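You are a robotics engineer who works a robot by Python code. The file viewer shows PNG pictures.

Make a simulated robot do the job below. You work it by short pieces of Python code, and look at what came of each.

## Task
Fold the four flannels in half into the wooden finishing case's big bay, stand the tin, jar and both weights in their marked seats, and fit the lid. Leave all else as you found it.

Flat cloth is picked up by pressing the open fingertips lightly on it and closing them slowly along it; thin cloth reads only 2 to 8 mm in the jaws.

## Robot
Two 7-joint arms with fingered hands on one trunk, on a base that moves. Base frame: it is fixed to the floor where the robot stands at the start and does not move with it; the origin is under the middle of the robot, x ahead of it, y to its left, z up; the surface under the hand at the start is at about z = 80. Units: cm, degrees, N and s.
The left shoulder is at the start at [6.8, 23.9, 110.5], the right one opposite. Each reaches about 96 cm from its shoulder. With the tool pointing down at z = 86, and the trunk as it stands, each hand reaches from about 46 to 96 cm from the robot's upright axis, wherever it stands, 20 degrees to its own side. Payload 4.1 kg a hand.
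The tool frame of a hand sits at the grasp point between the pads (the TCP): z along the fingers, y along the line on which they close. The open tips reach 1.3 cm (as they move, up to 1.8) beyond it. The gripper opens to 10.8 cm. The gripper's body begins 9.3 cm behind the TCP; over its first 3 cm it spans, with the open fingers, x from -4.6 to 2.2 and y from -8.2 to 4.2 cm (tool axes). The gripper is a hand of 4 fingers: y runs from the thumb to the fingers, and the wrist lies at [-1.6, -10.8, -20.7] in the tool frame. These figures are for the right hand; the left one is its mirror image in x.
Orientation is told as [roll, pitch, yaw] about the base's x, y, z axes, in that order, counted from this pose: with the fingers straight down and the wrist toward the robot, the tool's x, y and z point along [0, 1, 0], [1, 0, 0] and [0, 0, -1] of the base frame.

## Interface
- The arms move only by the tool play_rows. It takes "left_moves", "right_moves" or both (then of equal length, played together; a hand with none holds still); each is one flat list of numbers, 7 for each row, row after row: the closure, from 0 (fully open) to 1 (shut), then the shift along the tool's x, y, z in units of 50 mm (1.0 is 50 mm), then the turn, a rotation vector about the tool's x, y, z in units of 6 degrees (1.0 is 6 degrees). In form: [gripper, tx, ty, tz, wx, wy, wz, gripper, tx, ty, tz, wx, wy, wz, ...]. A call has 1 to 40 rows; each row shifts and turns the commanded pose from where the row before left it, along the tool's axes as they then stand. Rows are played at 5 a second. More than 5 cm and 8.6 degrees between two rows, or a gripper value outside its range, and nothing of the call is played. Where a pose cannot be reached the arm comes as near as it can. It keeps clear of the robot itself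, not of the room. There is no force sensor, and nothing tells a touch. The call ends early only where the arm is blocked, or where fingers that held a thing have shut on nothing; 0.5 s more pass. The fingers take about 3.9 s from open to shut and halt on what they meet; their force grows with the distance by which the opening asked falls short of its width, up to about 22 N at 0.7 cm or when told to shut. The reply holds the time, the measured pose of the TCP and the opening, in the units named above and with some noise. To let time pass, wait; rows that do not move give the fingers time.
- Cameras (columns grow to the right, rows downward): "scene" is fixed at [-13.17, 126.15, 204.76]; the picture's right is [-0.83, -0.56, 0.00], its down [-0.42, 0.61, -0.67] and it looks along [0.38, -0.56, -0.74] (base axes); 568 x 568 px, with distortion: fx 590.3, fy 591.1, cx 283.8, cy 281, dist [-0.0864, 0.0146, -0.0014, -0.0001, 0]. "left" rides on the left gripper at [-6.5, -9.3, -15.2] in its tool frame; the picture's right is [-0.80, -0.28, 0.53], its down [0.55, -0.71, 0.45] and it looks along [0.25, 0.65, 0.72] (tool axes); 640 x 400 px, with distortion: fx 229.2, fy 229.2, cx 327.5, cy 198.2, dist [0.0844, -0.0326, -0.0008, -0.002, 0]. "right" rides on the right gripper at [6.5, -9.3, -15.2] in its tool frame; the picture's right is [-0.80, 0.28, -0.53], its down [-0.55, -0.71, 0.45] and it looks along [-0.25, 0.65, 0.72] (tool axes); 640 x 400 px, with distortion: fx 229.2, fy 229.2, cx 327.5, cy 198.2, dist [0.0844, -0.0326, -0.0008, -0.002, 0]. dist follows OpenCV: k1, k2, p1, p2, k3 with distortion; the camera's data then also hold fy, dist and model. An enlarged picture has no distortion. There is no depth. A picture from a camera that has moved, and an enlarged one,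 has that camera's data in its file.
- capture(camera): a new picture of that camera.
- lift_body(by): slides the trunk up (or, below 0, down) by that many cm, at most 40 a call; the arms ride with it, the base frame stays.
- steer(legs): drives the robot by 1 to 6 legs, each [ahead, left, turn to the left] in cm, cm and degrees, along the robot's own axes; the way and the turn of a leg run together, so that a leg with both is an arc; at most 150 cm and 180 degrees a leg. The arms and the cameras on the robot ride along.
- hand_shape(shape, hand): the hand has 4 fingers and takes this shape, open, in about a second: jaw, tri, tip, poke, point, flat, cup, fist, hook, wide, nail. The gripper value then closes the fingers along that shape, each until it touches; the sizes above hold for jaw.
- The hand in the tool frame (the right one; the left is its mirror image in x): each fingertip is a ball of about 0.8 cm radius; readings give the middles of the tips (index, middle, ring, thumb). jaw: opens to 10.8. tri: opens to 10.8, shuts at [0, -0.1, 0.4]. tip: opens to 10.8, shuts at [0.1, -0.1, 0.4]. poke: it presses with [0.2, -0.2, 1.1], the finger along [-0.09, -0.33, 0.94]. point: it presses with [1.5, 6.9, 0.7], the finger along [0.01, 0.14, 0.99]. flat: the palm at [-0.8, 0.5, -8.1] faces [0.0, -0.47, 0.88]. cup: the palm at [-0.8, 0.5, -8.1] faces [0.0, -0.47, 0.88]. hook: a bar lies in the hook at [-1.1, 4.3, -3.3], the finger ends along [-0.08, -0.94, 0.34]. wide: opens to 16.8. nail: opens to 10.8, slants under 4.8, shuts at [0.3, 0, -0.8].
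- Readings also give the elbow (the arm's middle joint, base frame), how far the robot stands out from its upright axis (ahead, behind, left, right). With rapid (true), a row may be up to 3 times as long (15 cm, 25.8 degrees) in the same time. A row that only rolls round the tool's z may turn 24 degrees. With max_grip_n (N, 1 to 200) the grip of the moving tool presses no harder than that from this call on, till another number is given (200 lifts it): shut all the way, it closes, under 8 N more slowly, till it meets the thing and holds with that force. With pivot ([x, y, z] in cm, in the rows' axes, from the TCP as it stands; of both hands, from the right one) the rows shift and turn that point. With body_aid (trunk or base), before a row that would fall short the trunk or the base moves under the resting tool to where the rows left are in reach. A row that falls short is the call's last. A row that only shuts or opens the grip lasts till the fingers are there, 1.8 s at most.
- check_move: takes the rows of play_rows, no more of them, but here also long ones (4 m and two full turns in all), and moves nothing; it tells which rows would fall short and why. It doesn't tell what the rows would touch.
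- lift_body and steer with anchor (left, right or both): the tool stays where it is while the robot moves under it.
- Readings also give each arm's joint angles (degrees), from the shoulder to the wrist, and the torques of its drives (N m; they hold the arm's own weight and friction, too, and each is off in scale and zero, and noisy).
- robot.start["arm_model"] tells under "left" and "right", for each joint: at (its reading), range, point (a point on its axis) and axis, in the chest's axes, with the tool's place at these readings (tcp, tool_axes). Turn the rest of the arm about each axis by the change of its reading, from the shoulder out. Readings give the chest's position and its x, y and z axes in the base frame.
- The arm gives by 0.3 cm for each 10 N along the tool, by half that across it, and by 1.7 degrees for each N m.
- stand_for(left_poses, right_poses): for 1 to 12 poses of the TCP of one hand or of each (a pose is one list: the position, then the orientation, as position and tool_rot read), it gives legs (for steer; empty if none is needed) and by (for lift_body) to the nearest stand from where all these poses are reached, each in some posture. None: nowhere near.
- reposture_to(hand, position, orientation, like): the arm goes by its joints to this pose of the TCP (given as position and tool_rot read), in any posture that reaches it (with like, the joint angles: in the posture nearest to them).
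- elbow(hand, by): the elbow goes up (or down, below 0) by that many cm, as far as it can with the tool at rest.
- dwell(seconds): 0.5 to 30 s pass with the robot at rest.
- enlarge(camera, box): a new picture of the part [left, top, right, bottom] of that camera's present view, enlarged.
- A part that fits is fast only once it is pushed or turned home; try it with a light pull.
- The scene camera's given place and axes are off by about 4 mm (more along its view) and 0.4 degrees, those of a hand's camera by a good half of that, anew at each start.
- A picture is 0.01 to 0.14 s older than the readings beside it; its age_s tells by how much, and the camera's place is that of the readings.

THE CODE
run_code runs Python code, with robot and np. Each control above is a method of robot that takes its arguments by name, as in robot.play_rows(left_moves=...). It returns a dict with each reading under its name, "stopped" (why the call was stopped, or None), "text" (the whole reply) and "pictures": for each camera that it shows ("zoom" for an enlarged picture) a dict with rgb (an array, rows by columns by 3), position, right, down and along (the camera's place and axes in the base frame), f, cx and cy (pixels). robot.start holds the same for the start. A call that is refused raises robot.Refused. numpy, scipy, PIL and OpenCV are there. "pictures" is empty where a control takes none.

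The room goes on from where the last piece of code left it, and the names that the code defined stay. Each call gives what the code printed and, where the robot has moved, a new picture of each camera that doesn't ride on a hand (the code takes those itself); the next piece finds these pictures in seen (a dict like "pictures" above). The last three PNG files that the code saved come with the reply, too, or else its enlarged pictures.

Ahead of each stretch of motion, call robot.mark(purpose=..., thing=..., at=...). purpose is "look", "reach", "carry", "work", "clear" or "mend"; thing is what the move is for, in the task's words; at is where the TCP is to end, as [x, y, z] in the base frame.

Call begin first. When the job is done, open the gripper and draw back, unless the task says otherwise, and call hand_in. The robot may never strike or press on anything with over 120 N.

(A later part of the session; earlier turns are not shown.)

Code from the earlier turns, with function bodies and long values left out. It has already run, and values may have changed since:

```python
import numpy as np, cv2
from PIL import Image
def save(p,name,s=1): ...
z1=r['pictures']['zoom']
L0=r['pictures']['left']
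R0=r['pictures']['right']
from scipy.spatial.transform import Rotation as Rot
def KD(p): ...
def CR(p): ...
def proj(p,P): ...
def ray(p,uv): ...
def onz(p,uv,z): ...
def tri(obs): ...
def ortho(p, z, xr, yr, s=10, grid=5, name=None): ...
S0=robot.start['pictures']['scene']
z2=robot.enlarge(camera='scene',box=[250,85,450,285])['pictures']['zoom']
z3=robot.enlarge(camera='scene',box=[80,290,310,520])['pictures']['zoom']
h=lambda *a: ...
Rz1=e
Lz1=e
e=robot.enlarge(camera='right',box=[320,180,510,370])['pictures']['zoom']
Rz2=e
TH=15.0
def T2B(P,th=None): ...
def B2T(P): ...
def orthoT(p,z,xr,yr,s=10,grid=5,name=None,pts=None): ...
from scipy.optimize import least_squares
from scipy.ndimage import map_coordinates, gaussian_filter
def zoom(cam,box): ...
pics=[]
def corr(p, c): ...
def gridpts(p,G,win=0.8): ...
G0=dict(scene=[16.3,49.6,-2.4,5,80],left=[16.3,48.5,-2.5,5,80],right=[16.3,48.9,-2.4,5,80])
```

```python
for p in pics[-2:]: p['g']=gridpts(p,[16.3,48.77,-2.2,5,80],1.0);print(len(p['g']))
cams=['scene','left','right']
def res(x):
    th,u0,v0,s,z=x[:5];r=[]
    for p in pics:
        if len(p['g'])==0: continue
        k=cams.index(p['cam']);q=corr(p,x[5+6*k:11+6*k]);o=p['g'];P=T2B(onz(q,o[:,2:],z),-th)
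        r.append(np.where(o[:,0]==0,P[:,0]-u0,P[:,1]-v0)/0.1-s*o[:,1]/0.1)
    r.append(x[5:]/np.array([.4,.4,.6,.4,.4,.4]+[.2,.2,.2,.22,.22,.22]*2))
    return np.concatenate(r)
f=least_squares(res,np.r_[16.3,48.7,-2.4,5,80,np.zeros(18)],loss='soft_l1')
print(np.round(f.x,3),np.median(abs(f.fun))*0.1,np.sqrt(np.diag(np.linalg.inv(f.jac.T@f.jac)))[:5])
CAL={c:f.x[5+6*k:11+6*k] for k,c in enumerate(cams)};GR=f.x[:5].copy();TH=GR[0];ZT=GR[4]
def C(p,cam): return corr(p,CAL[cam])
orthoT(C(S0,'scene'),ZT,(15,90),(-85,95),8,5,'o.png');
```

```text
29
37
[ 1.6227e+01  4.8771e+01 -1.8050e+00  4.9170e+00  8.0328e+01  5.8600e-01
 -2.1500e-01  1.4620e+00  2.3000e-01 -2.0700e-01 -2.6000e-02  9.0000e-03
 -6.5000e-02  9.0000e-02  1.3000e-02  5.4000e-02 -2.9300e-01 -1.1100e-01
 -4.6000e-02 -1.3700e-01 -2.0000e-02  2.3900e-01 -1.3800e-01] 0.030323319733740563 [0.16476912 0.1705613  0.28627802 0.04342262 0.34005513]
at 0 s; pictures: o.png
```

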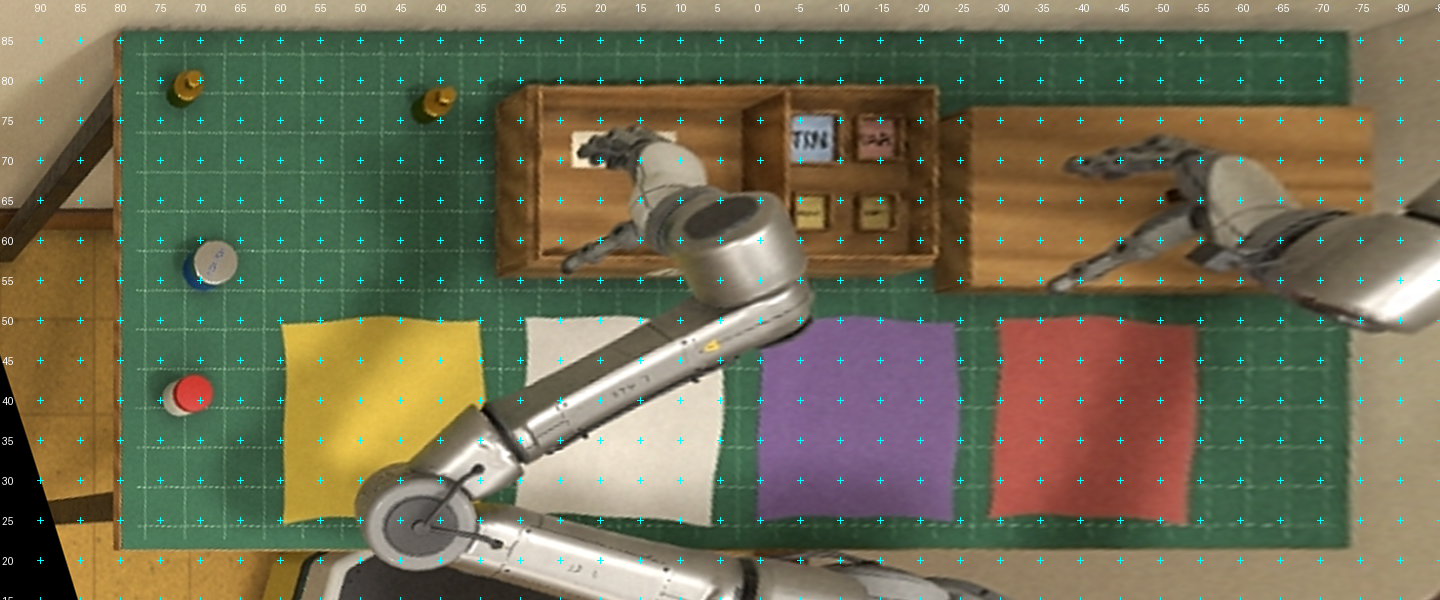

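```python
f2=least_squares(lambda x:res(np.r_[x[:3],5,x[3:]]),np.r_[16.3,48.7,-2.4,80,np.zeros(18)],loss='soft_l1')
x=np.r_[f2.x[:3],5,f2.x[3:]];print(np.round(x,3),np.median(abs(f2.fun))*0.1,f.cost,f2.cost,np.sqrt(np.diag(np.linalg.inv(f2.jac.T@f2.jac)))[:4])
CAL={c:x[5+6*k:11+6*k] for k,c in enumerate(cams)};GR=x[:5].copy();TH=GR[0];ZT=GR[4]
l0,r0,s1,s2,s3,rz1,lz1,rz2=C(L0,'left'),C(R0,'right'),C(z1,'scene'),C(z2,'scene'),C(z3,'scene'),C(Rz1,'right'),C(Lz1,'left'),C(Rz2,'right')
for n,o in dict(wFL=[(l0,h(966,630)),(s3,h(1042,126))],yFR=[(l0,h(888,720)),(s3,h(1015,210))],pFR=[(rz2,h(315,657)),(s2,h(513,624))],
  rFL=[(rz2,h(417,656)),(s2,h(531,566))],
  caseNLbot=[(lz1,h(803,745)),(s3,h(934,153))],
  shoulderNL=[(lz1,h(745,715)),(s3,h(931,94))],
  lipNLin=[(lz1,h(727,650)),(s3,h(921,68))],
  divFar=[(l0,h(893,75)),(s1,(197,183)),(rz1,h(521,80))],
  divNear=[(l0,h(1243,101)),(rz1,h(325,584))],
  lipFR=[(s1,(263,55)),(rz1,h(929,236))],lipNR=[(s1,(482,100)),(rz1,h(888,711))],
  labelFL=[(lz1,h(607,181)),(r0,h(114,232)),(s1,(137,411))],
  labelNL=[(lz1,h(688,238)),(r0,h(69,276)),(s1,(190,424))],
  labelFR=[(l0,h(855,223)),(rz1,h(230,121))],
  tinFR=[(s1,(249,141)),(rz1,h(707,214)),(l0,h(1000,5))],tinNR=[(s1,(321,154)),(rz1,h(676,343)),(l0,h(1097,5))],
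  w1FR=[(s1,(355,172)),(rz1,h(625,420)),(l0,h(1152,17))],w1NR=[(s1,(405,182)),(rz1,h(596,537)),(l0,h(1240,22))],
  ).items():
    X,e=tri(o);print(n,np.round(B2T(X),2),e)
a=zoom('scene',[235,175,325,265]);save(a,'a.png',2);sA=C(a,'scene')
a=zoom('scene',[180,240,280,340]);save(a,'b.png',2);sB=C(a,'scene')
a=zoom('right',[205,150,325,270]);save(a,'c.png',2);rC=C(a,'right')
```

```text
[ 1.6220e+01  4.8838e+01 -2.1970e+00  5.0000e+00  7.9705e+01  4.0500e-01
  1.0200e-01 -7.8600e-01  2.3100e-01 -2.1100e-01 -3.1000e-02 -5.4000e-02
  5.4000e-02  2.1700e-01  1.9000e-02  4.9000e-02 -3.0100e-01  1.8400e-01
  1.5000e-02 -1.9000e-02 -2.2000e-02  2.2800e-01 -1.4400e-01] 0.030808361273194862 175.88619560353018 180.1547328091983 [0.15683761 0.1682582  0.20778439 0.16799986]
wFL [50.3  29.58 79.85] [0.08, 0.08]
yFR [49.96 35.56 79.73] [0.04, 0.04]
pFR [ 49.73 -24.95  79.57] [0.05, 0.05]
rFL [ 50.11 -30.65  79.44] [0.03, 0.03]
caseNLbot [55.32 33.4  80.05] [0.01, 0.01]
shoulderNL [55.37 33.4  85.2 ] [0.06, 0.06]
lipNLin [56.25 32.58 86.19] [0.0, 0.0]
divFar [76.33  2.55 85.76] [0.08, 0.05, 0.04]
divNear [56.66  2.47 85.6 ] [0.11, 0.11]
lipFR [ 76.64 -15.19  86.07] [0.04, 0.04]
lipNR [ 56.08 -15.37  85.88] [0.03, 0.03]
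labelFL [73.59 24.15 80.45] [0.06, 0.09, 0.05]
labelNL [69.06 24.15 80.46] [0.07, 0.12, 0.08]
labelFR [73.6  11.09 80.48] [0.0, 0.0]
tinFR [74.67 -5.77 84.18] [0.11, 0.07, 0.05]
tinNR [68.15 -5.73 84.27] [0.22, 0.18, 0.17]
w1FR [64.55 -4.63 84.19] [0.12, 0.13, 0.03]
w1NR [60.1  -4.66 84.22] [0.2, 0.14, 0.08]
at 0 s; pictures: a.png, b.png, c.png
```

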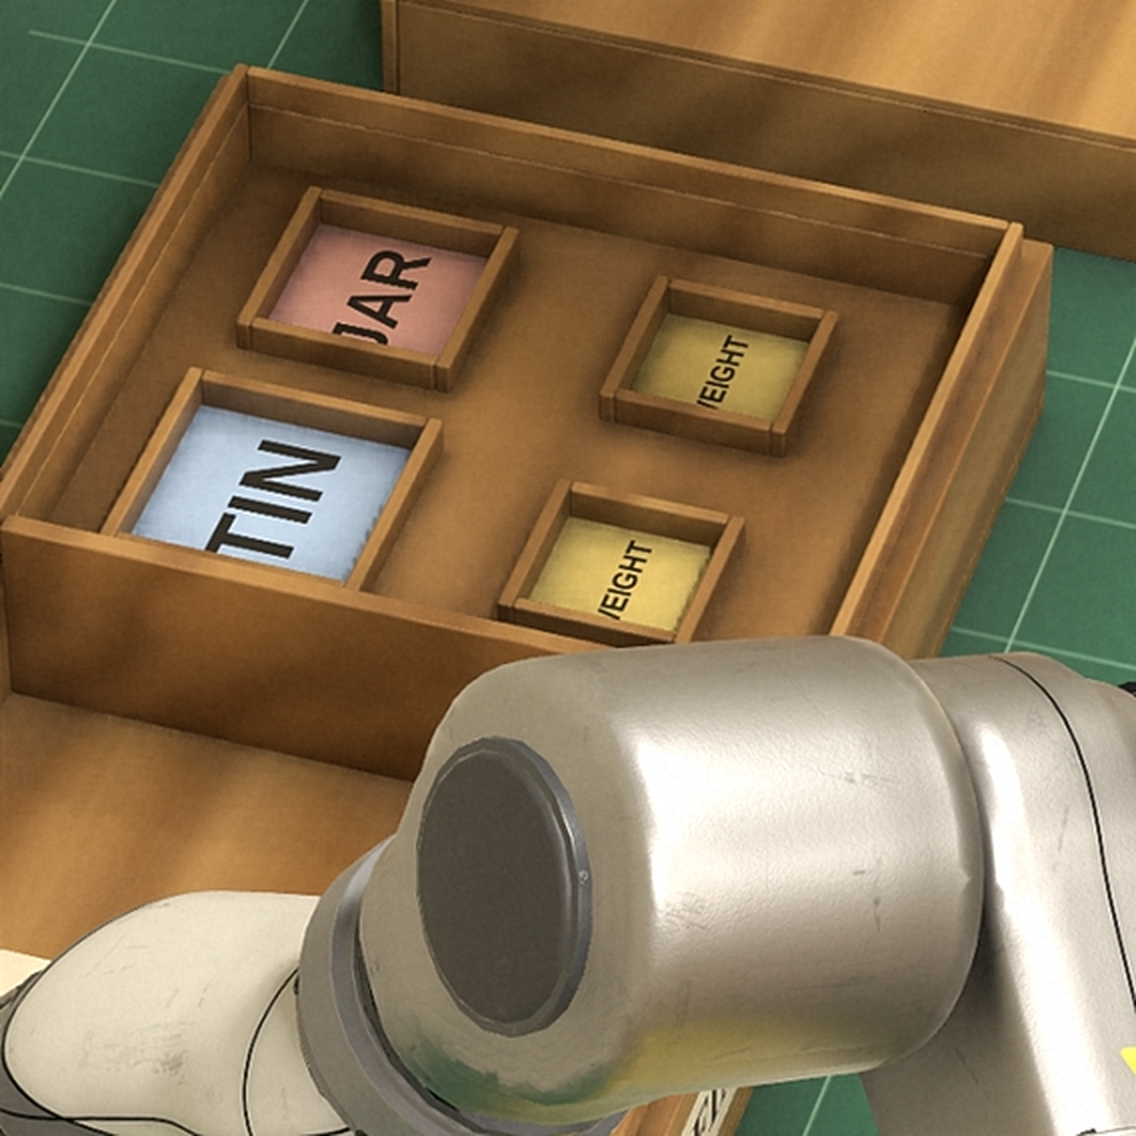

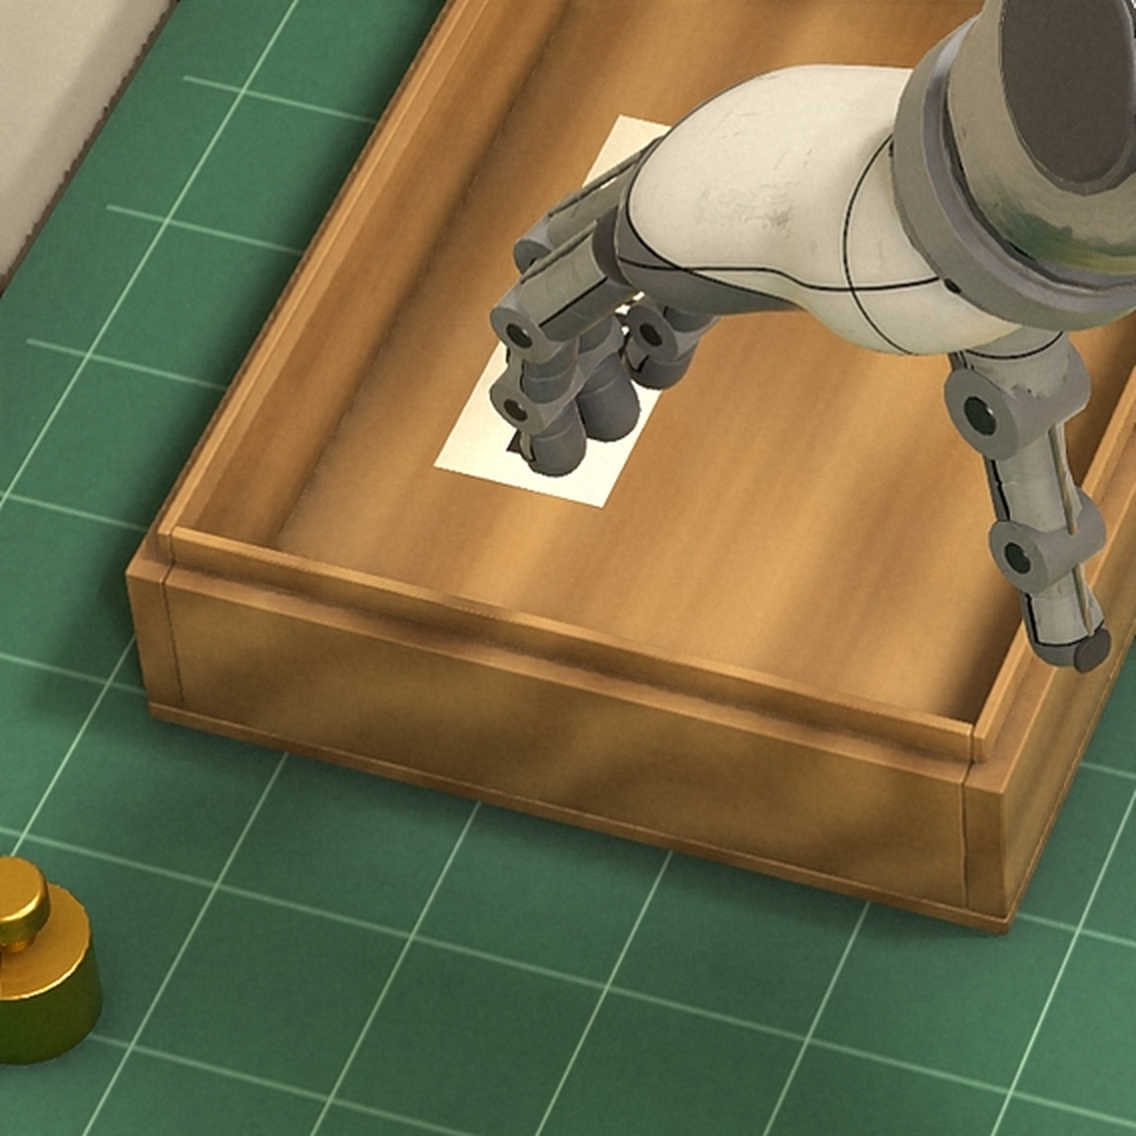

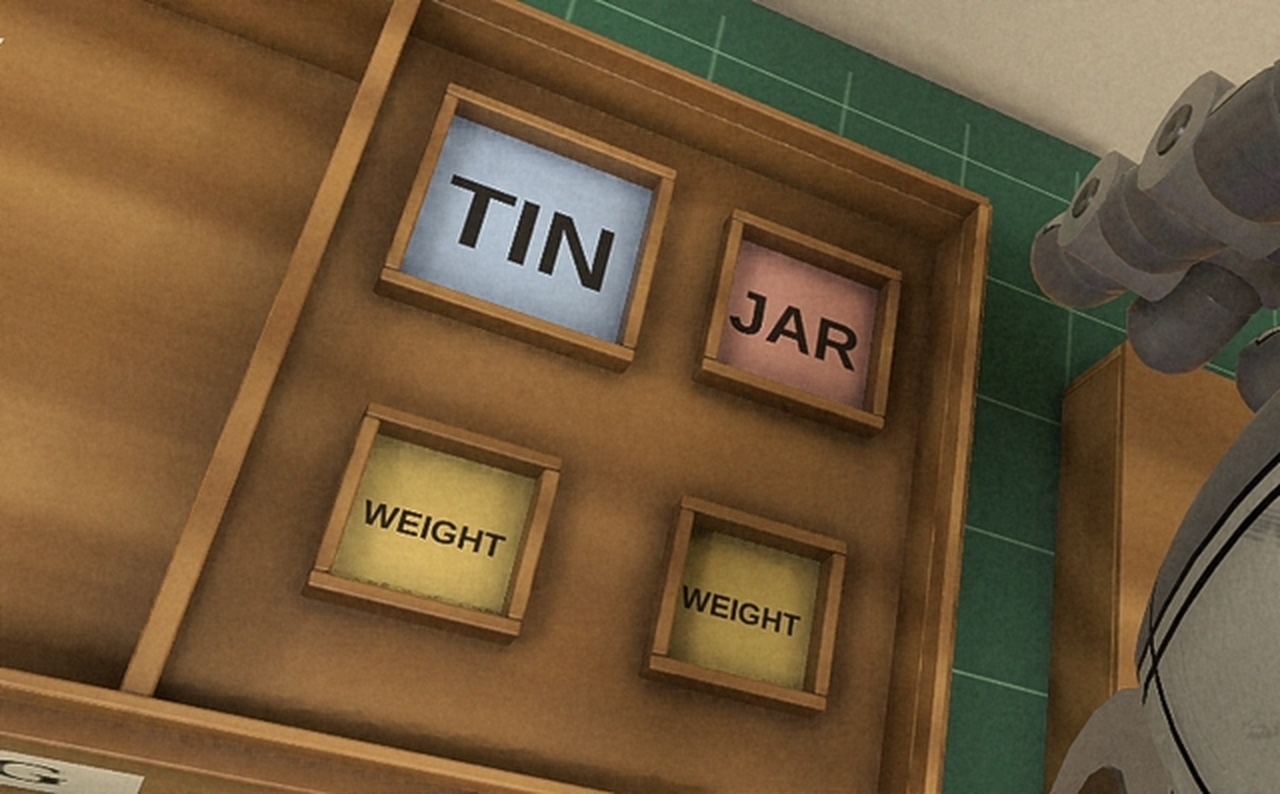

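```python
def TT(o):
    X,e=tri(o);return np.round(B2T(X),2),e
def oz(p,uv,z): return np.round(B2T(onz(p,uv,z)),2)
for n,a,b in [('jarFR',(311,187),(903,272)),('jarNR',(519,229),(885,417)),('jarFL',(237,319),(733,209)),('jarNL',(451,367),(704,357)),
 ('tinFR',(191,368),(675,170)),('tinNR',(443,422),(634,348)),('w2FR',(659,277),(848,543)),('w2NR',(838,313),(829,697)),('w2FL',(599,393),(682,496)),('w2NL',(785,431),(649,654)),
 ('w1FR',(562,480),(561,460)),('w1NR',(746,518),(522,621)),('w1FL',(497,603),(369,403)),('lipFR',(238,65),(990,202)),('tinFloorFR',(201,405),(651,190)),('w1floorFR',(568,515),(533,480))]:
    print(n,*TT([(sA,h(*a)),(rC,h(*b))]))
print('tin',oz(rC,[h(449,83),h(675,170),h(634,348),h(383,266)],84.2))
print('jar',oz(rC,[h(733,209),h(903,272),h(885,417),h(704,357)],84.2))
print('w1',oz(rC,[h(369,403),h(561,460),h(522,621),h(311,569)],84.2))
print('w2',oz(rC,[h(682,496),h(848,543),h(829,697),h(649,654)],84.2))
print('case bottom',oz(sB,[h(151,717),h(1006,935)],ZT),'sh',oz(sB,[h(126,572),h(1003,793)],85.1),'lip',oz(sB,[h(158,529),h(986,736)],86.0))
print(oz(sA,[h(238,65),h(1023,226)],86.0),oz(sA,[h(1052,245)],85.1),oz(sA,[h(1046,397)],ZT))
a=zoom('scene',[95,395,145,445]);save(a,'a.png');sW2=C(a,'scene')
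a2=zoom('scene',[157,298,207,348]);sW1=C(a2,'scene')
a3=zoom('scene',[187,413,237,463]);sTin=C(a3,'scene')
a4=zoom('scene',[251,445,301,495]);sJar=C(a4,'scene')
Image.fromarray(np.vstack([np.hstack([a['rgb'],a2['rgb']]),np.hstack([a3['rgb'],a4['rgb']])])).save('a.png')
a=zoom('scene',[255,90,375,210]);save(a,'b.png',2);sLid=C(a,'scene')
a=zoom('right',[390,240,470,300]);save(a,'c.png',2);rKn=C(a,'right')
```

```text
jarFR [ 74.17 -13.36  84.2 ] [0.07, 0.07]
jarNR [ 68.64 -13.19  84.48] [0.18, 0.18]
jarFL [74.08 -7.68 84.35] [0.02, 0.02]
jarNL [68.58 -7.6  84.51] [0.19, 0.19]
tinFR [74.65 -5.75 84.25] [0.04, 0.04]
tinNR [68.17 -5.7  84.42] [0.21, 0.21]
w2FR [ 64.73 -12.77  84.13] [0.07, 0.07]
w2NR [ 60.16 -12.74  84.24] [0.2, 0.2]
w2FL [64.69 -7.91 84.26] [0.01, 0.01]
w2NL [60.03 -7.78 84.5 ] [0.18, 0.18]
w1FR [64.65 -4.65 84.21] [0.06, 0.06]
w1NR [60.11 -4.67 84.31] [0.22, 0.22]
w1FL [6.472e+01 6.000e-02 8.421e+01] [0.01, 0.01]
lipFR [ 76.74 -15.3   85.97] [0.03, 0.03]
tinFloorFR [74.28 -5.39 83.43] [0.03, 0.03]
w1floorFR [64.32 -4.26 83.46] [0.0, 0.0]
tin [[74.72  0.78 84.2 ]
 [74.74 -5.78 84.2 ]
 [68.54 -5.81 84.2 ]
 [68.49  0.79 84.2 ]]
jar [[ 74.17  -7.71  84.2 ]
 [ 74.25 -13.4   84.2 ]
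 [ 69.02 -13.4   84.2 ]
 [ 68.98  -7.75  84.2 ]]
w1 [[ 6.473e+01  6.000e-02  8.420e+01]
 [ 6.472e+01 -4.670e+00  8.420e+01]
 [ 6.038e+01 -4.720e+00  8.420e+01]
 [ 6.037e+01  8.000e-02  8.420e+01]]
w2 [[ 64.72  -7.92  84.2 ]
 [ 64.77 -12.76  84.2 ]
 [ 60.38 -12.81  84.2 ]
 [ 60.34  -7.9   84.2 ]]
case bottom [[77.39 33.41 79.71]
 [55.37 33.4  79.71]] sh [[77.38 33.41 85.1 ]
 [55.34 33.43 85.1 ]] lip [[76.79 32.62 86.  ]
 [56.   32.63 86.  ]]
[[ 76.71 -15.23  86.  ]
 [ 55.96 -15.24  86.  ]] [[ 55.33 -15.81  85.1 ]] [[ 55.36 -16.29  79.71]]
at 0 s; pictures: a.png, b.png, c.png
```

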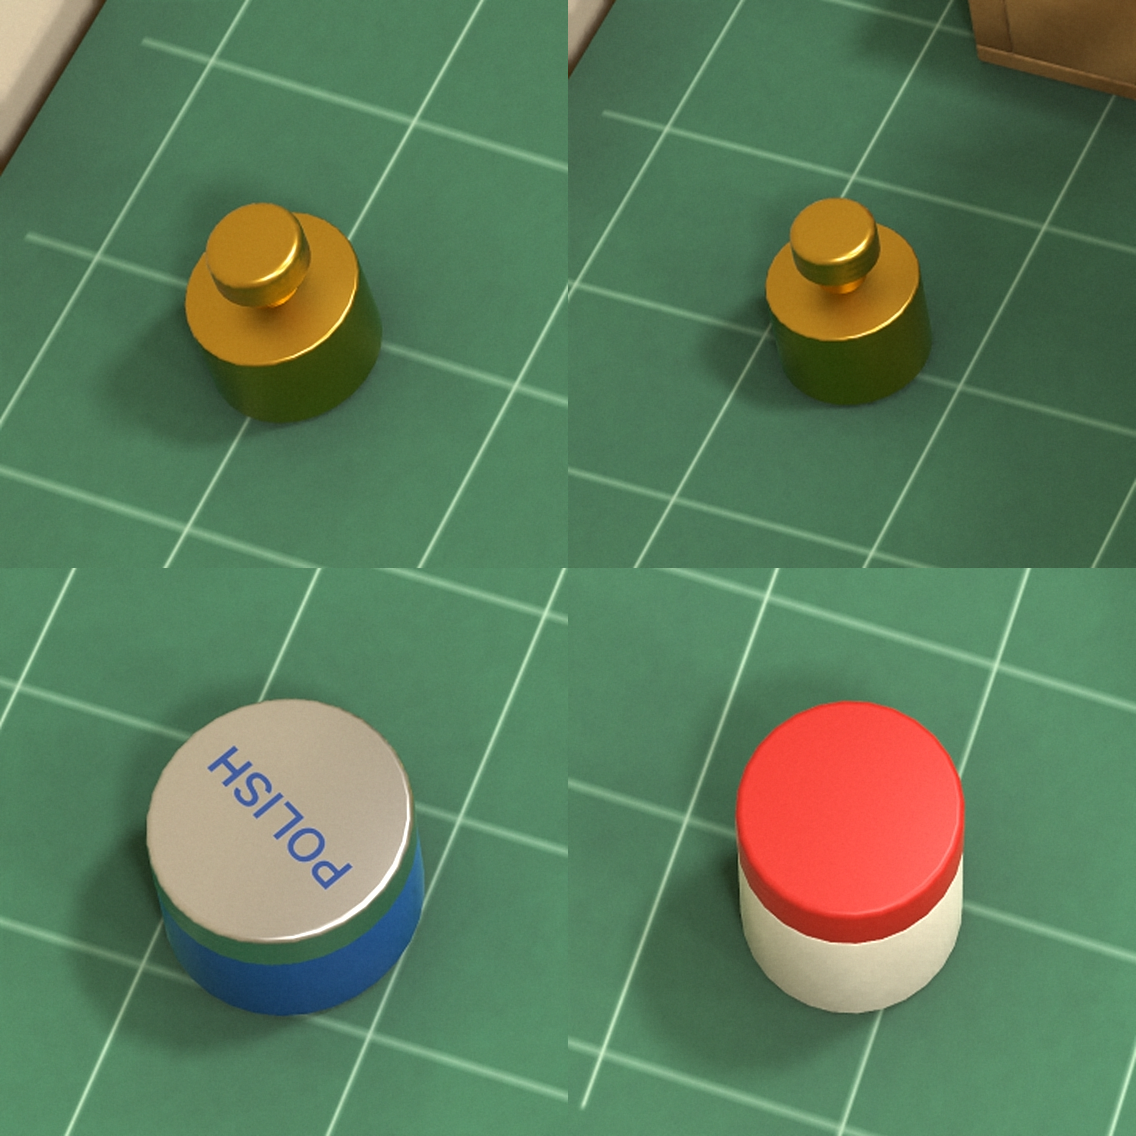

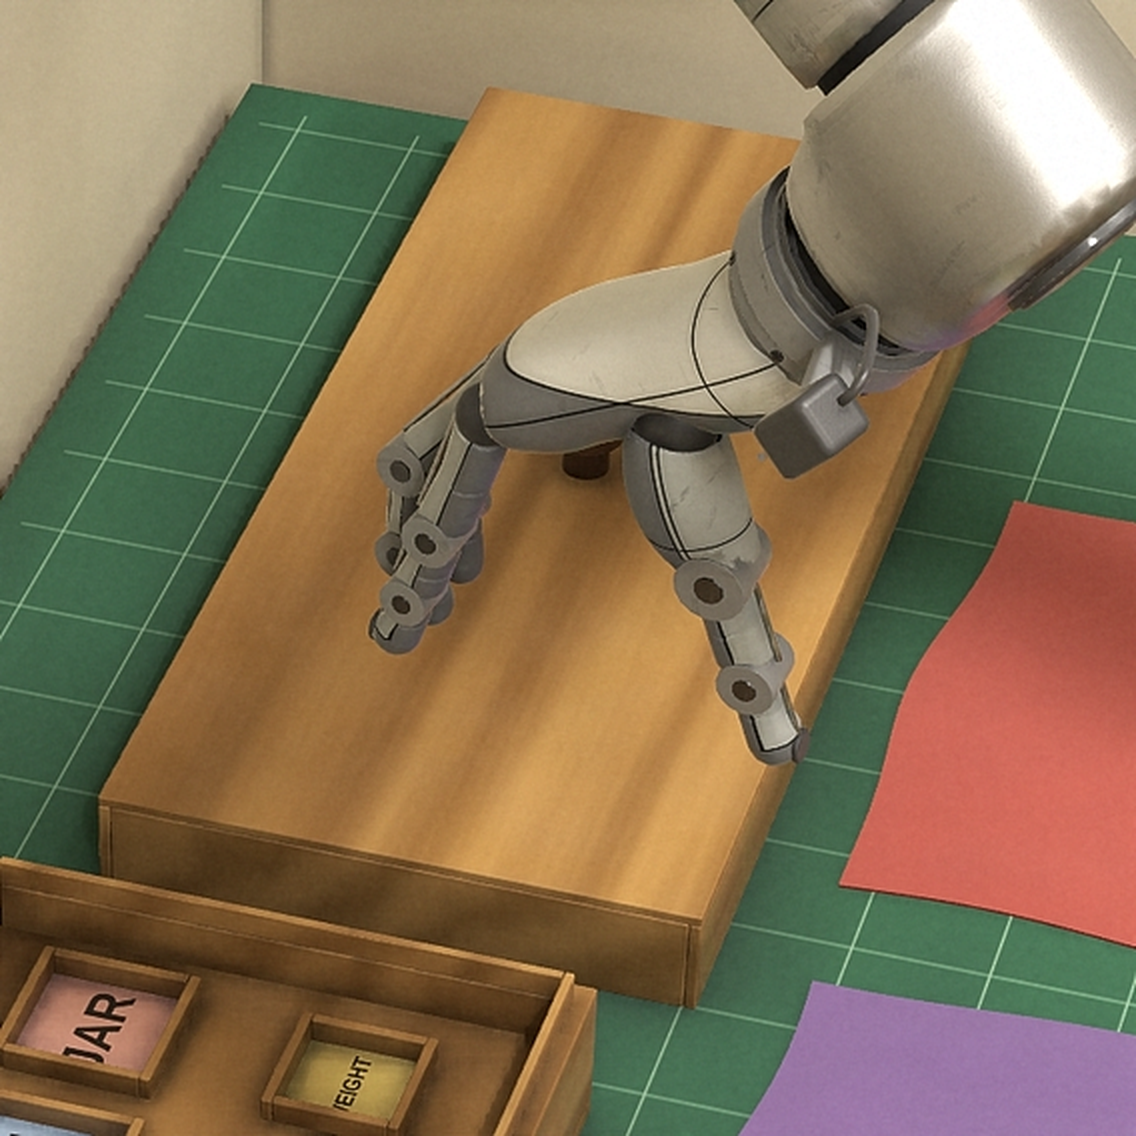

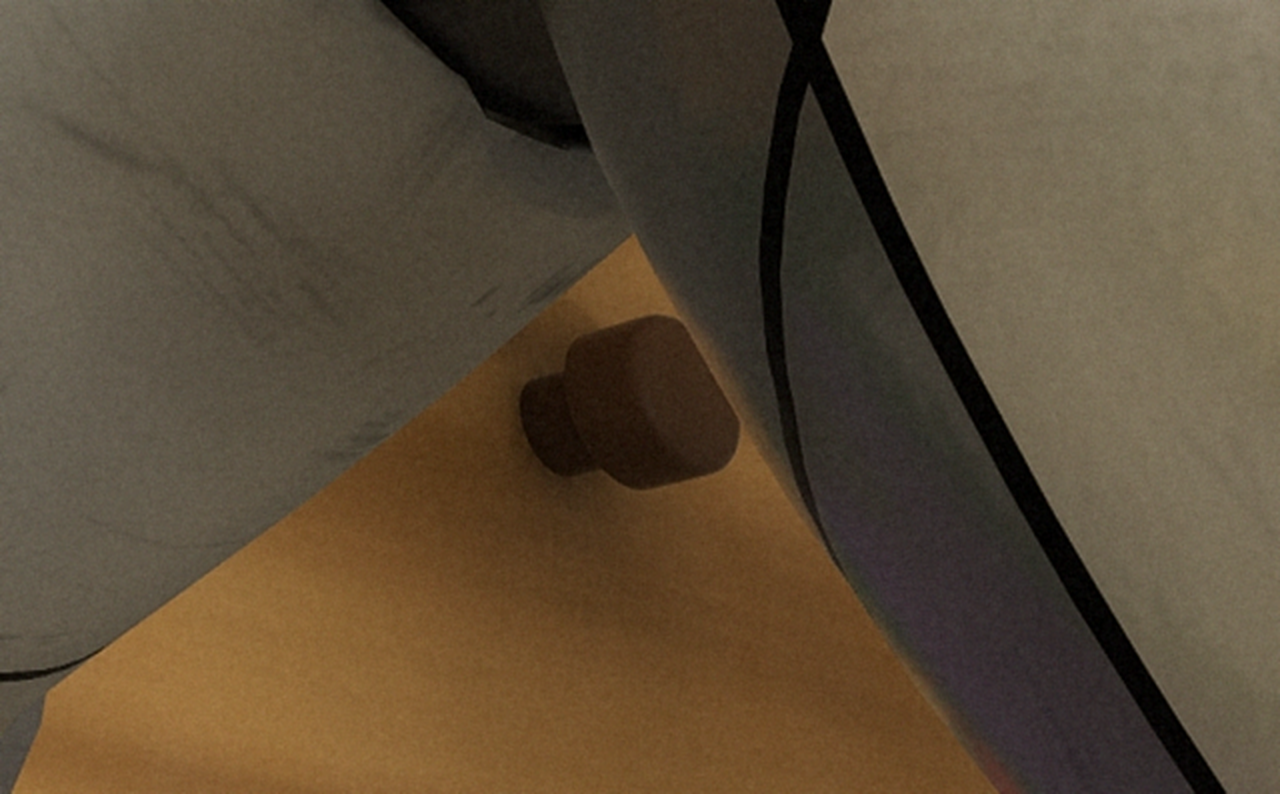

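```python
np.set_printoptions(suppress=True,precision=2,linewidth=160)
def fitcyl(p,rings,z0=None):
    # rings: list of pixel lists, first on the table; common centre, own radius and height
    z0=ZT if z0 is None else z0
    c=B2T(onz(p,rings[0][0],z0))[:,:2].mean(0);n=len(rings)
    def rs(x):
        r=[]
        for k,(uv,ri) in enumerate(rings):
            z=z0 if k==0 else x[2+k-1];P=B2T(onz(p,uv,z));r+=list(np.linalg.norm(P[:,:2]-x[:2],axis=1)-x[1+n+ri])
        return r
    nr=max(r for _,r in rings)+1
    f=least_squares(rs,np.r_[c,[z0+3]*(n-1),[2]*nr]);return f.x,abs(f.fun).max()
off=lambda L,a,b:[(u-a,v-b) for u,v in L]
print('w2',fitcyl(sW2,[([(222,393),(248,415),(283,422),(325,412),(362,385),(381,345)],0),([(186,300),(200,342),(255,365),(310,354),(350,315),(359,275),(340,230)],0),([(207,252),(222,220),(262,203),(296,222),(298,255),(270,284),(235,287)],1)]))
print('w1',fitcyl(sW1,[(off([(780,365),(803,394),(843,405),(888,396),(920,372),(931,340)],568,0),0),(off([(766,290),(785,325),(835,338),(885,324),(915,290),(917,260),(895,231)],568,0),0),(off([(790,238),(805,208),(838,198),(870,213),(874,238),(850,260),(815,262)],568,0),1)]))
print('tin',fitcyl(sTin,[(off([(172,955),(215,998),(285,1015),(350,1000),(402,960),(423,910)],0,568),0),(off([(147,825),(175,752),(230,712),(295,699),(370,724),(414,800),(395,880),(330,930),(265,941),(190,912)],0,568),0)]))
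print('jar',fitcyl(sJar,[(off([(746,945),(780,990),(850,1013),(915,995),(955,950)],568,568),0),(off([(736,808),(765,738),(850,701),(930,735),(964,808),(935,882),(850,918),(770,885)],568,568),1)]))
print('lid bottom NL',oz(sLid,[h(696,1007)],ZT))
for z in [84.5,85,85.5]: print(z,oz(sLid,[h(702,919),h(99,796),h(489,87)],z))
print('knob',TT([(sLid,h(586,464)),(C(rKn,'right') if False else rKn,h(557,425))]))
for z in [88,88.5,89]: print(oz(rKn,[h(687,395),h(660,314),h(718,474)],z))
orthoT(C(S0,'scene'),ZT,(15,60),(-60,65),11,5,'o.png');
a=zoom('scene',[245,255,415,450]);save(a,'b.png',2);sY=C(a,'scene')
print('red',oz(s2,[h(531,566),h(636,336),h(1022,416),h(948,660)],ZT+.1))
print('purple',oz(s2,[h(513,624),h(942,712),h(867,1013)],ZT+.1))
```

```text
w2 (array([78.67, 73.41, 82.14, 84.  ,  1.79,  0.98]), np.float64(0.04477303448417558))
w1 (array([76.65, 42.41, 82.28, 84.05,  1.79,  0.98]), np.float64(0.034639720945146335))
tin (array([56.41, 70.42, 83.01,  2.71]), np.float64(0.07524804825904718))
jar (array([40.08, 73.48, 84.02,  2.28,  2.21]), np.float64(0.038164510390313655))
lid bottom NL [[ 53.26 -22.29  79.71]]
84.5 [[ 53.06 -21.23  84.5 ]
 [ 74.97 -21.29  84.5 ]
 [ 74.89 -70.1   84.5 ]]
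85 [[ 52.93 -20.63  85.  ]
 [ 74.75 -20.68  85.  ]
 [ 74.68 -69.29  85.  ]]
85.5 [[ 52.8  -20.02  85.5 ]
 [ 74.53 -20.07  85.5 ]
 [ 74.46 -68.48  85.5 ]]
knob (array([ 64.16, -46.29,  84.23]), [0.03, 0.03])
[[ 63.57 -44.85  88.  ]
 [ 64.9  -44.55  88.  ]
 [ 62.32 -45.27  88.  ]]
[[ 63.31 -44.13  88.5 ]
 [ 64.62 -43.83  88.5 ]
 [ 62.08 -44.53  88.5 ]]
[[ 63.05 -43.4   89.  ]
 [ 64.34 -43.11  89.  ]
 [ 61.84 -43.8   89.  ]]
red [[ 50.   -30.21  79.81]
 [ 49.14 -55.14  79.81]
 [ 24.13 -54.21  79.81]
 [ 24.84 -29.27  79.81]]
purple [[ 49.72 -24.65  79.81]
 [ 24.44 -24.6   79.81]
 [ 24.39   0.38  79.81]]
at 0 s; pictures: o.png, b.png
```

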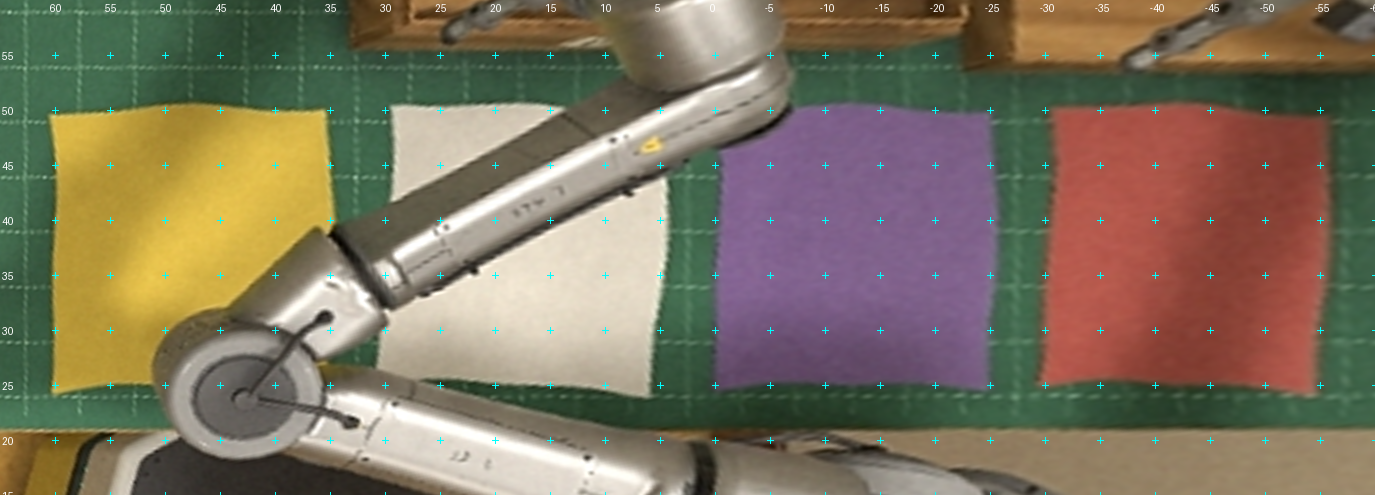

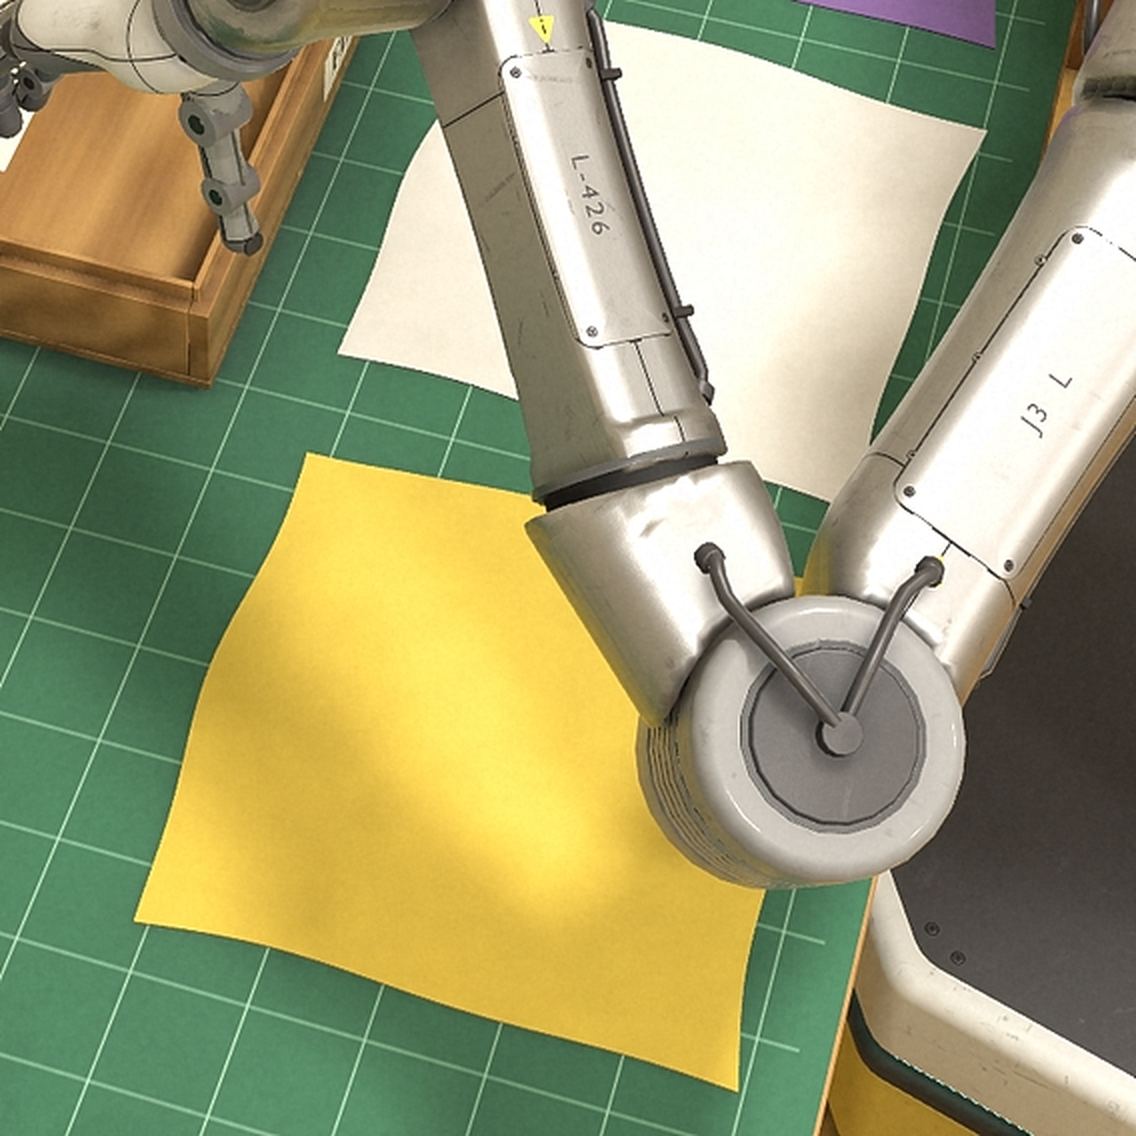

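```python
AM=robot.start['arm_model']
R_DOWN=np.array([[0,1,0],[1,0,0],[0,0,-1.]]).T
def rpy2R(r): return Rot.from_euler('xyz',r,degrees=True).as_matrix()@R_DOWN
def R2rpy(R): return Rot.from_matrix(R@R_DOWN.T).as_euler('xyz',degrees=True)
def fk(hand,q,full=False):
    m=AM[hand];R=np.eye(3);t=np.zeros(3);pts=[];axs=[]
    for i in range(7):
        p=np.array(m['point'][i]);a=np.array(m['axis'][i]);a=a/np.linalg.norm(a)
        pts.append(R@p+t);axs.append(R@a)
        Ri=Rot.from_rotvec(a*np.radians(q[i]-m['at'][i])).as_matrix()
        t=t+R@(p-Ri@p);R=R@Ri
    P=R@np.array(m['tcp'])+t;RR=R@np.array(m['tool_axes']).T
    return (P,RR,np.array(pts),np.array(axs)) if full else (P,RR)
def ik(hand,P,R,q0,marg=4):
    rg=np.array(AM[hand]['range']);q0=np.clip(q0,rg[:,0]+marg+.1,rg[:,1]-marg-.1)
    def r(q):
        p,RR=fk(hand,q);return np.r_[p-P,Rot.from_matrix(RR@R.T).as_rotvec()*30,(q-q0)*0.002]
    def J(q):
        p,RR,pts,ax=fk(hand,q,True)
        return np.vstack([np.cross(ax,p-pts).T*np.pi/180,ax.T*30*np.pi/180,np.eye(7)*0.002])
    f=least_squares(r,q0,J,bounds=(rg[:,0]+marg,rg[:,1]-marg),max_nfev=60);return f.x,np.linalg.norm(f.fun[:6])
qL=np.array(AM['left']['at']);qR=np.array(AM['right']['at'])
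for dz in [0,10,20]:
  print('trunk',dz,'right hand at z=81, rows ahead, cols lateral -45..30')
  for x in [35,40,45,50,55,65,75,80,85,90]:
    s=''
    for y in range(-45,31,5):
        q,e=ik('right',np.array([x,y,81-110.4-dz]),R_DOWN,qR);s+=' o' if e<0.1 else ' .'
    print(x,s)
print('walls',oz(C(S0,'scene'),[(530,297),(566,304)],0),oz(C(S0,'scene'),[(125,566),(165,500)],0))
print('legs',oz(C(S0,'scene'),[(155,550)],0))
```

```text
trunk 0 right hand at z=81, rows ahead, cols lateral -45..30
35  o . . . . . . . . o o o o o o o
40  o o o . . . . . o o o o o o o o
45  o o o o o o o o o o o o o o o o
50  o o o o o o o o o o o o o o o o
55  o o o o o o o o o o o o o o o o
65  o o o o o o o o o o o o o o o o
75  . o o o o o o o o o o o o o . .
80  . . o o o o o o o o o o o . . .
85  . . . o o o o o o o o . . . . .
90  . . . . . . . . . . . . . . . .
trunk 10 right hand at z=81, rows ahead, cols lateral -45..30
35  o o o . . . . o o o o o o o o o
40  o o o o o o o o o o o o o o o o
45  o o o o o o o o o o o o o o o o
50  o o o o o o o o o o o o o o o o
55  o o o o o o o o o o o o o o o o
65  o o o o o o o o o o o o o o o .
75  . o o o o o o o o o o o o . . .
80  . . o o o o o o o o o o . . . .
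85  . . . . o o o o o . . . . . . .
90  . . . . . . . . . . . . . . . .
trunk 20 right hand at z=81, rows ahead, cols lateral -45..30
35  o o o o . . o o o o o o o o o .
40  o o o o . . o o o o o o o o o .
45  o o o o . . o o o o o o o o o o
50  o o o o o o o o o o o o o o o .
55  o o o o o o o o o o o o o o o .
65  o o o o o o o o o o o o o o . .
75  . . o o o o o o o o o o . . . .
80  . . . o o o o o o o . . . . . .
85  . . . . . . . . . . . . . . . .
90  . . . . . . . . . . . . . . . .
walls [[-34.11 -75.68   0.  ]
 [-50.6  -76.47   0.  ]] [[89.11 86.98  0.  ]
 [85.96 61.97  0.  ]]
legs [[81.86 78.97  0.  ]]
at 0 s; pictures: none, as the robot has not moved
```

```python
from scipy.interpolate import PchipInterpolator
HANDS=('left','right')
ST=dict(robot.start);CMD={}
def TR(rpy): return Rot.from_euler('z',TH,degrees=True).as_matrix()@rpy2R(rpy)   # orientation given in the table frame
def RT(R): return R2rpy(Rot.from_euler('z',-TH,degrees=True).as_matrix()@R)
def sync(r,hands=HANDS):
    for k in hands:
        g=CMD[k][2] if k in CMD else 0.
        CMD[k]=[np.array(r[k+'_position'],float),rpy2R(r[k+'_tool_rot']),g]
sync(ST)
def show(r,hands=HANDS):
    print('t',r['t'],'stopped',r['stopped'],'base',B2T([*r['robot x, y, heading'][:2],0])[:2],round(r['robot x, y, heading'][2]-TH,2),'chest z',r['chest position'][2])
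    for k in hands:
        print(k,'T',B2T(r[k+'_position']),RT(rpy2R(r[k+'_tool_rot'])),'cmd',B2T(CMD[k][0]),'w',r[k+'_width'],'elbow',B2T(r[k+'_elbow']))
        print('   q',r[k+'_joint angles'],'tq',r[k+'_joint torques']);print('   tips',r[k+'_fingertips'])
def plan(W,v=3.5,w=6.0,n=None,ease=True):
    # W: {hand:[(posT, rpyT, closure),...]}; smooth curve through the waypoints
    K={}
    for k,L in W.items():
        P0,R0_,g0=CMD[k]
        K[k]=np.array([np.r_[P0,0,0,0,g0]]+[np.r_[T2B(p),np.degrees(Rot.from_matrix(TR(o)@R0_.T).as_rotvec()),g] for p,o,g in L])
    d=np.max([np.maximum(np.maximum(np.linalg.norm(np.diff(a[:,:3],axis=0),axis=1)/v,np.linalg.norm(np.diff(a[:,3:6],axis=0),axis=1)/w),abs(np.diff(a[:,6]))/0.06) for a in K.values()],axis=0)
    s=np.r_[0,np.cumsum(np.maximum(d,1e-3))]
    N=n or int(np.ceil(s[-1]*(1.2 if ease else 1)))+(1 if ease else 0)
    while True:
        t=np.linspace(0,1,N+1)
        if ease:
            tt=(t[1:]+t[:-1])/2;sp=np.minimum(1,np.minimum(tt,1-tt)/0.2+0.15);t=np.r_[0,np.cumsum(sp)]/sp.sum()
        out={};ok=True
        for k,a in K.items():
            X=PchipInterpolator(s,a)(t*s[-1]);out[k]=[(x[:3],Rot.from_rotvec(np.radians(x[3:6])).as_matrix()@CMD[k][1],float(np.clip(x[6],0,1))) for x in X[1:]]
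            if np.linalg.norm(np.diff(X[:,:3],axis=0),axis=1).max()>4.8 or np.linalg.norm(np.diff(X[:,3:6],axis=0),axis=1).max()>8.2: ok=False
        if ok: return out
        N+=1
def rows(k,seq):
    P,R,_=CMD[k];o=[]
    for p,r,g in seq:
        o+=[g,*(R.T@(p-P)/5),*(np.degrees(Rot.from_matrix(R.T@r).as_rotvec())/6)];P,R=p,r
    return [float(round(x,5)) for x in o]
def check(pl):
    r=robot.check_move(**{k+'_moves':rows(k,s) for k,s in pl.items()});print(r['text']);return r
def play(pl,quiet=False,**kw):
    global ST
    N=len(next(iter(pl.values())))
    for a in range(0,N,40):
        r=robot.play_rows(**{k+'_moves':rows(k,s[a:a+40]) for k,s in pl.items()},**kw)
        for k,s in pl.items(): CMD[k]=list(s[a:a+40][-1])
        ST=r
        if r['stopped']: print('STOPPED',r['text']);break
    if not quiet: show(r,tuple(pl))
    return r
def mark(purpose,thing,atT): robot.mark(purpose=purpose,thing=thing,at=[float(round(x,1)) for x in T2B(atT)])
pl=plan({'left':[([50,5,98],[0,0,-8],.3),([37.3,-32.8,90],[0,0,0],.6),([37.3,-32.8,81.5],[0,0,0],.6)],
 'right':[([48,-30,102],[0,0,-8],.3),([36.7,-51.2,90],[0,0,0],.6),([36.7,-51.2,81.5],[0,0,0],.6)]})
print(len(pl['left']));r=check(pl);print(r.keys())
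def chestP(P,R,r):
    A=np.array(r['chest axes']);return A@(P-np.array(r['chest position'])),A@R
for k,q in (('left',qL),('right',qR)):
    for p,R,g in pl[k]:
        q,e=ik(k,*chestP(p,R,ST),q)
    print(k,q,e,B2T(fk(k,q,True)[2][3]+ST['chest position']))
```

```text
29
left hand would fall short: row 7, 8, 9, 10, 11, 12, 13, 14, 15, 16, 17, 18, 19, 20, 21, 22, 23, 24 (row 7: joint 1, 4 at its end (1 is at the shoulder); short by 3.3 cm and 1.0 degrees; the last pose is in reach with the trunk moved by 5.0 cm; with body_aid the robot looks for a place from which the rows are in reach)
left fingertips at the last pose, as now bent (base frame): [[50.9, -20.3, 81.2], [50.5, -18.5, 81.2], [50.0, -16.7, 81.6], [38.8, -22.2, 81.4]]
right fingertips at the last pose, as now bent (base frame): [[55.1, -36.4, 81.2], [55.7, -38.2, 81.2], [56.2, -39.9, 81.6], [43.8, -41.4, 81.4]]
dict_keys(['stopped', 'text', 'left hand would fall short', 'left fingertips at the last pose, as now bent (base frame)', 'right fingertips at the last pose, as now bent (base frame)', 'pictures'])
left [-62.   143.    62.87 140.    61.23 -36.55 117.32] 38.146976313649596 [ 39.95  38.98 130.29]
right [  51.52   98.75  -72.24  116.14 -105.82   29.76 -153.79] 6.618034010405206e-05 [ -1.63 -62.86 117.82]
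at 0 s; pictures: scene
```

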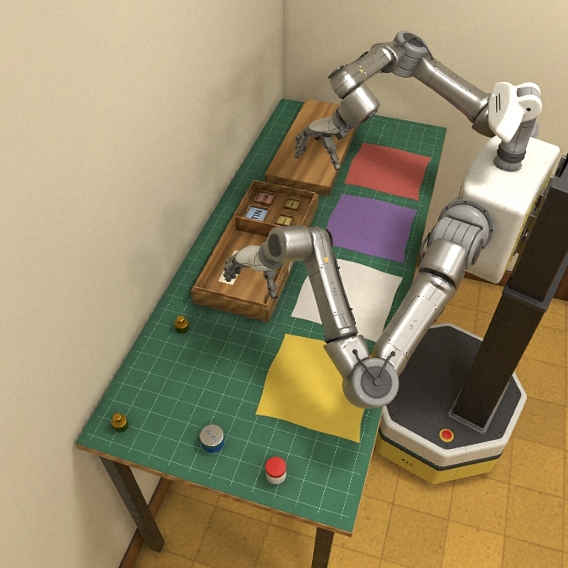

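```python
rng=np.random.default_rng(0)
def manifold(k,P,R,n=60):
    rg=np.array(AM[k]['range']);out=[]
    for i in range(n):
        q,e=ik(k,P,R,rng.uniform(rg[:,0],rg[:,1]),marg=2)
        if e<0.05:
            m=np.minimum(q-rg[:,0],rg[:,1]-q);out.append((q,fk(k,q,True)[2][3],m.min(),m.argmin()))
    return out
for P in [(48,9,81),(48,-20,81),(48,39,81),(80,9,84),(55,9,100)]:
    print(P)
    o=manifold('left',np.array(P)-[0.3,0,110.4],R_DOWN,50)
    o=[a for a in o if a[0][5]<0];o.sort(key=lambda a:a[1][2])
    for q,el,m,j in o[::2]: print('  ',np.round(q),np.round(el+[0,0,110.4]),round(m),j+1)
```

```text
(48, 9, 81)
   [  10.  -21.  -22.  129.  -31. -108.    5.] [15.  9. 76.] 2 2
   [  35.   32.  -57.  140.   14. -113.   76.] [31. 39. 85.] 2 6
   [  51.   44.  -73.  142.   24. -104.   96.] [36. 44. 95.] 2 4
   [  51.   44.  -73.  142.   24. -104.   96.] [36. 44. 95.] 2 4
   [  51.   44.  -73.  142.   24. -104.   96.] [36. 44. 95.] 2 4
   [ 108.   42. -136.  142.   25.  -67.  146.] [ 43.  33. 126.] 2 4
   [ 109.   41. -136.  142.   25.  -66.  147.] [ 43.  33. 126.] 2 4
   [ 113.   38. -141.  142.   23.  -63.  152.] [ 43.  31. 128.] 2 4
(48, -20, 81)
   [  33.  -21.  -54.   95.  -19. -111.   58.] [25.  6. 82.] 2 2
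   [  33.  -21.  -54.   95.  -19. -111.   58.] [25.  6. 82.] 2 2
   [  33.  -21.  -54.   95.  -19. -111.   58.] [25.  6. 82.] 2 2
   [  34.  -21.  -54.   95.  -19. -111.   58.] [25.  6. 82.] 2 2
   [  34.  -21.  -54.   95.  -19. -111.   58.] [25.  6. 82.] 2 2
   [  60.   -2.  -72.  104.   20. -113.   96.] [39. 14. 91.] 2 6
   [  60.   -2.  -72.  104.   20. -113.   96.] [39. 14. 91.] 2 6
   [  99.    7. -101.  110.   55.  -83.  132.] [ 45.  12. 115.] 30 2
   [ 104.    6. -104.  110.   57.  -78.  135.] [ 45.  11. 118.] 29 2
   [ 137.   -7. -128.  110.   68.  -39.  156.] [ 33.  -2. 131.] 16 2
(48, 39, 81)
   [  12.   12.   18.  136.   18. -113.   -1.] [18. 32. 75.] 2 6
   [ -0.  47.  -0. 138.  35. -90.  33.] [10. 52. 84.] 6 4
   [  54.  -18.   69.  129.  -24. -113.  -64.] [36. 10. 88.] 2 6
   [  76.  -17.   95.  127.  -36. -103.  -84.] [41.  8. 99.] 6 2
   [ -0.  79. -20. 138.  36. -64.  60.] [ 10.  61. 102.] 6 4
   [  2.  84. -25. 138.  35. -60.  64.] [ 10.  62. 105.] 6 4
   [ 35.  99. -70. 138.  24. -45.  84.] [ 14.  61. 116.] 6 4
   [ 107.    4.  134.  123.  -50.  -77. -116.] [ 46.  14. 120.] 13 3
   [  96.   97. -142.  135.    9.  -37.  103.] [ 18.  59. 123.] 5 3
   [-64. 128.  19. 129.   6. -30. 116.] [ 19.  56. 126.] 2 1
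(80, 9, 84)
   [ 54.  -2.  -6.  70.  -3. -86.  22.] [39. 17. 90.] 21 2
   [ 55.  -8.   4.  68. -12. -84.  15.] [39. 13. 90.] 15 2
   [ 57. -14.  15.  67. -20. -82.   8.] [38. 10. 91.] 9 2
   [ 65.  30. -58.  80.  39. -74.  60.] [ 44.  33. 100.] 41 6
   [109. -21. 136.  59. -90. -39. -23.] [ 39.  -0. 114.] 2 2
   [109. -21. 136.  59. -90. -39. -23.] [ 39.  -0. 114.] 2 2
   [  94.   37. -109.   83.   61.  -46.   86.] [ 46.  33. 117.] 38 3
   [ 100.   35. -120.   83.   64.  -38.   92.] [ 46.  30. 121.] 27 3
   [ 104.   33. -127.   83.   66.  -33.   95.] [ 46.  28. 123.] 20 3
(55, 9, 100)
   [  67.   44.  -47.  136.   55. -113.   87.] [ 42.  41. 105.] 2 6
   [ 92.  59. -77. 137.  63. -87. 100.] [ 39.  45. 121.] 7 4
   [ 98.  60. -85. 137.  64. -81. 103.] [ 39.  44. 125.] 7 4
   [ 146.   45. -145.  136.   56.  -35.  128.] [ 30.  30. 145.] 2 3
   [ 146.   45. -145.  136.   56.  -35.  127.] [ 30.  30. 145.] 2 3
at 0 s; pictures: none, as the robot has not moved
```

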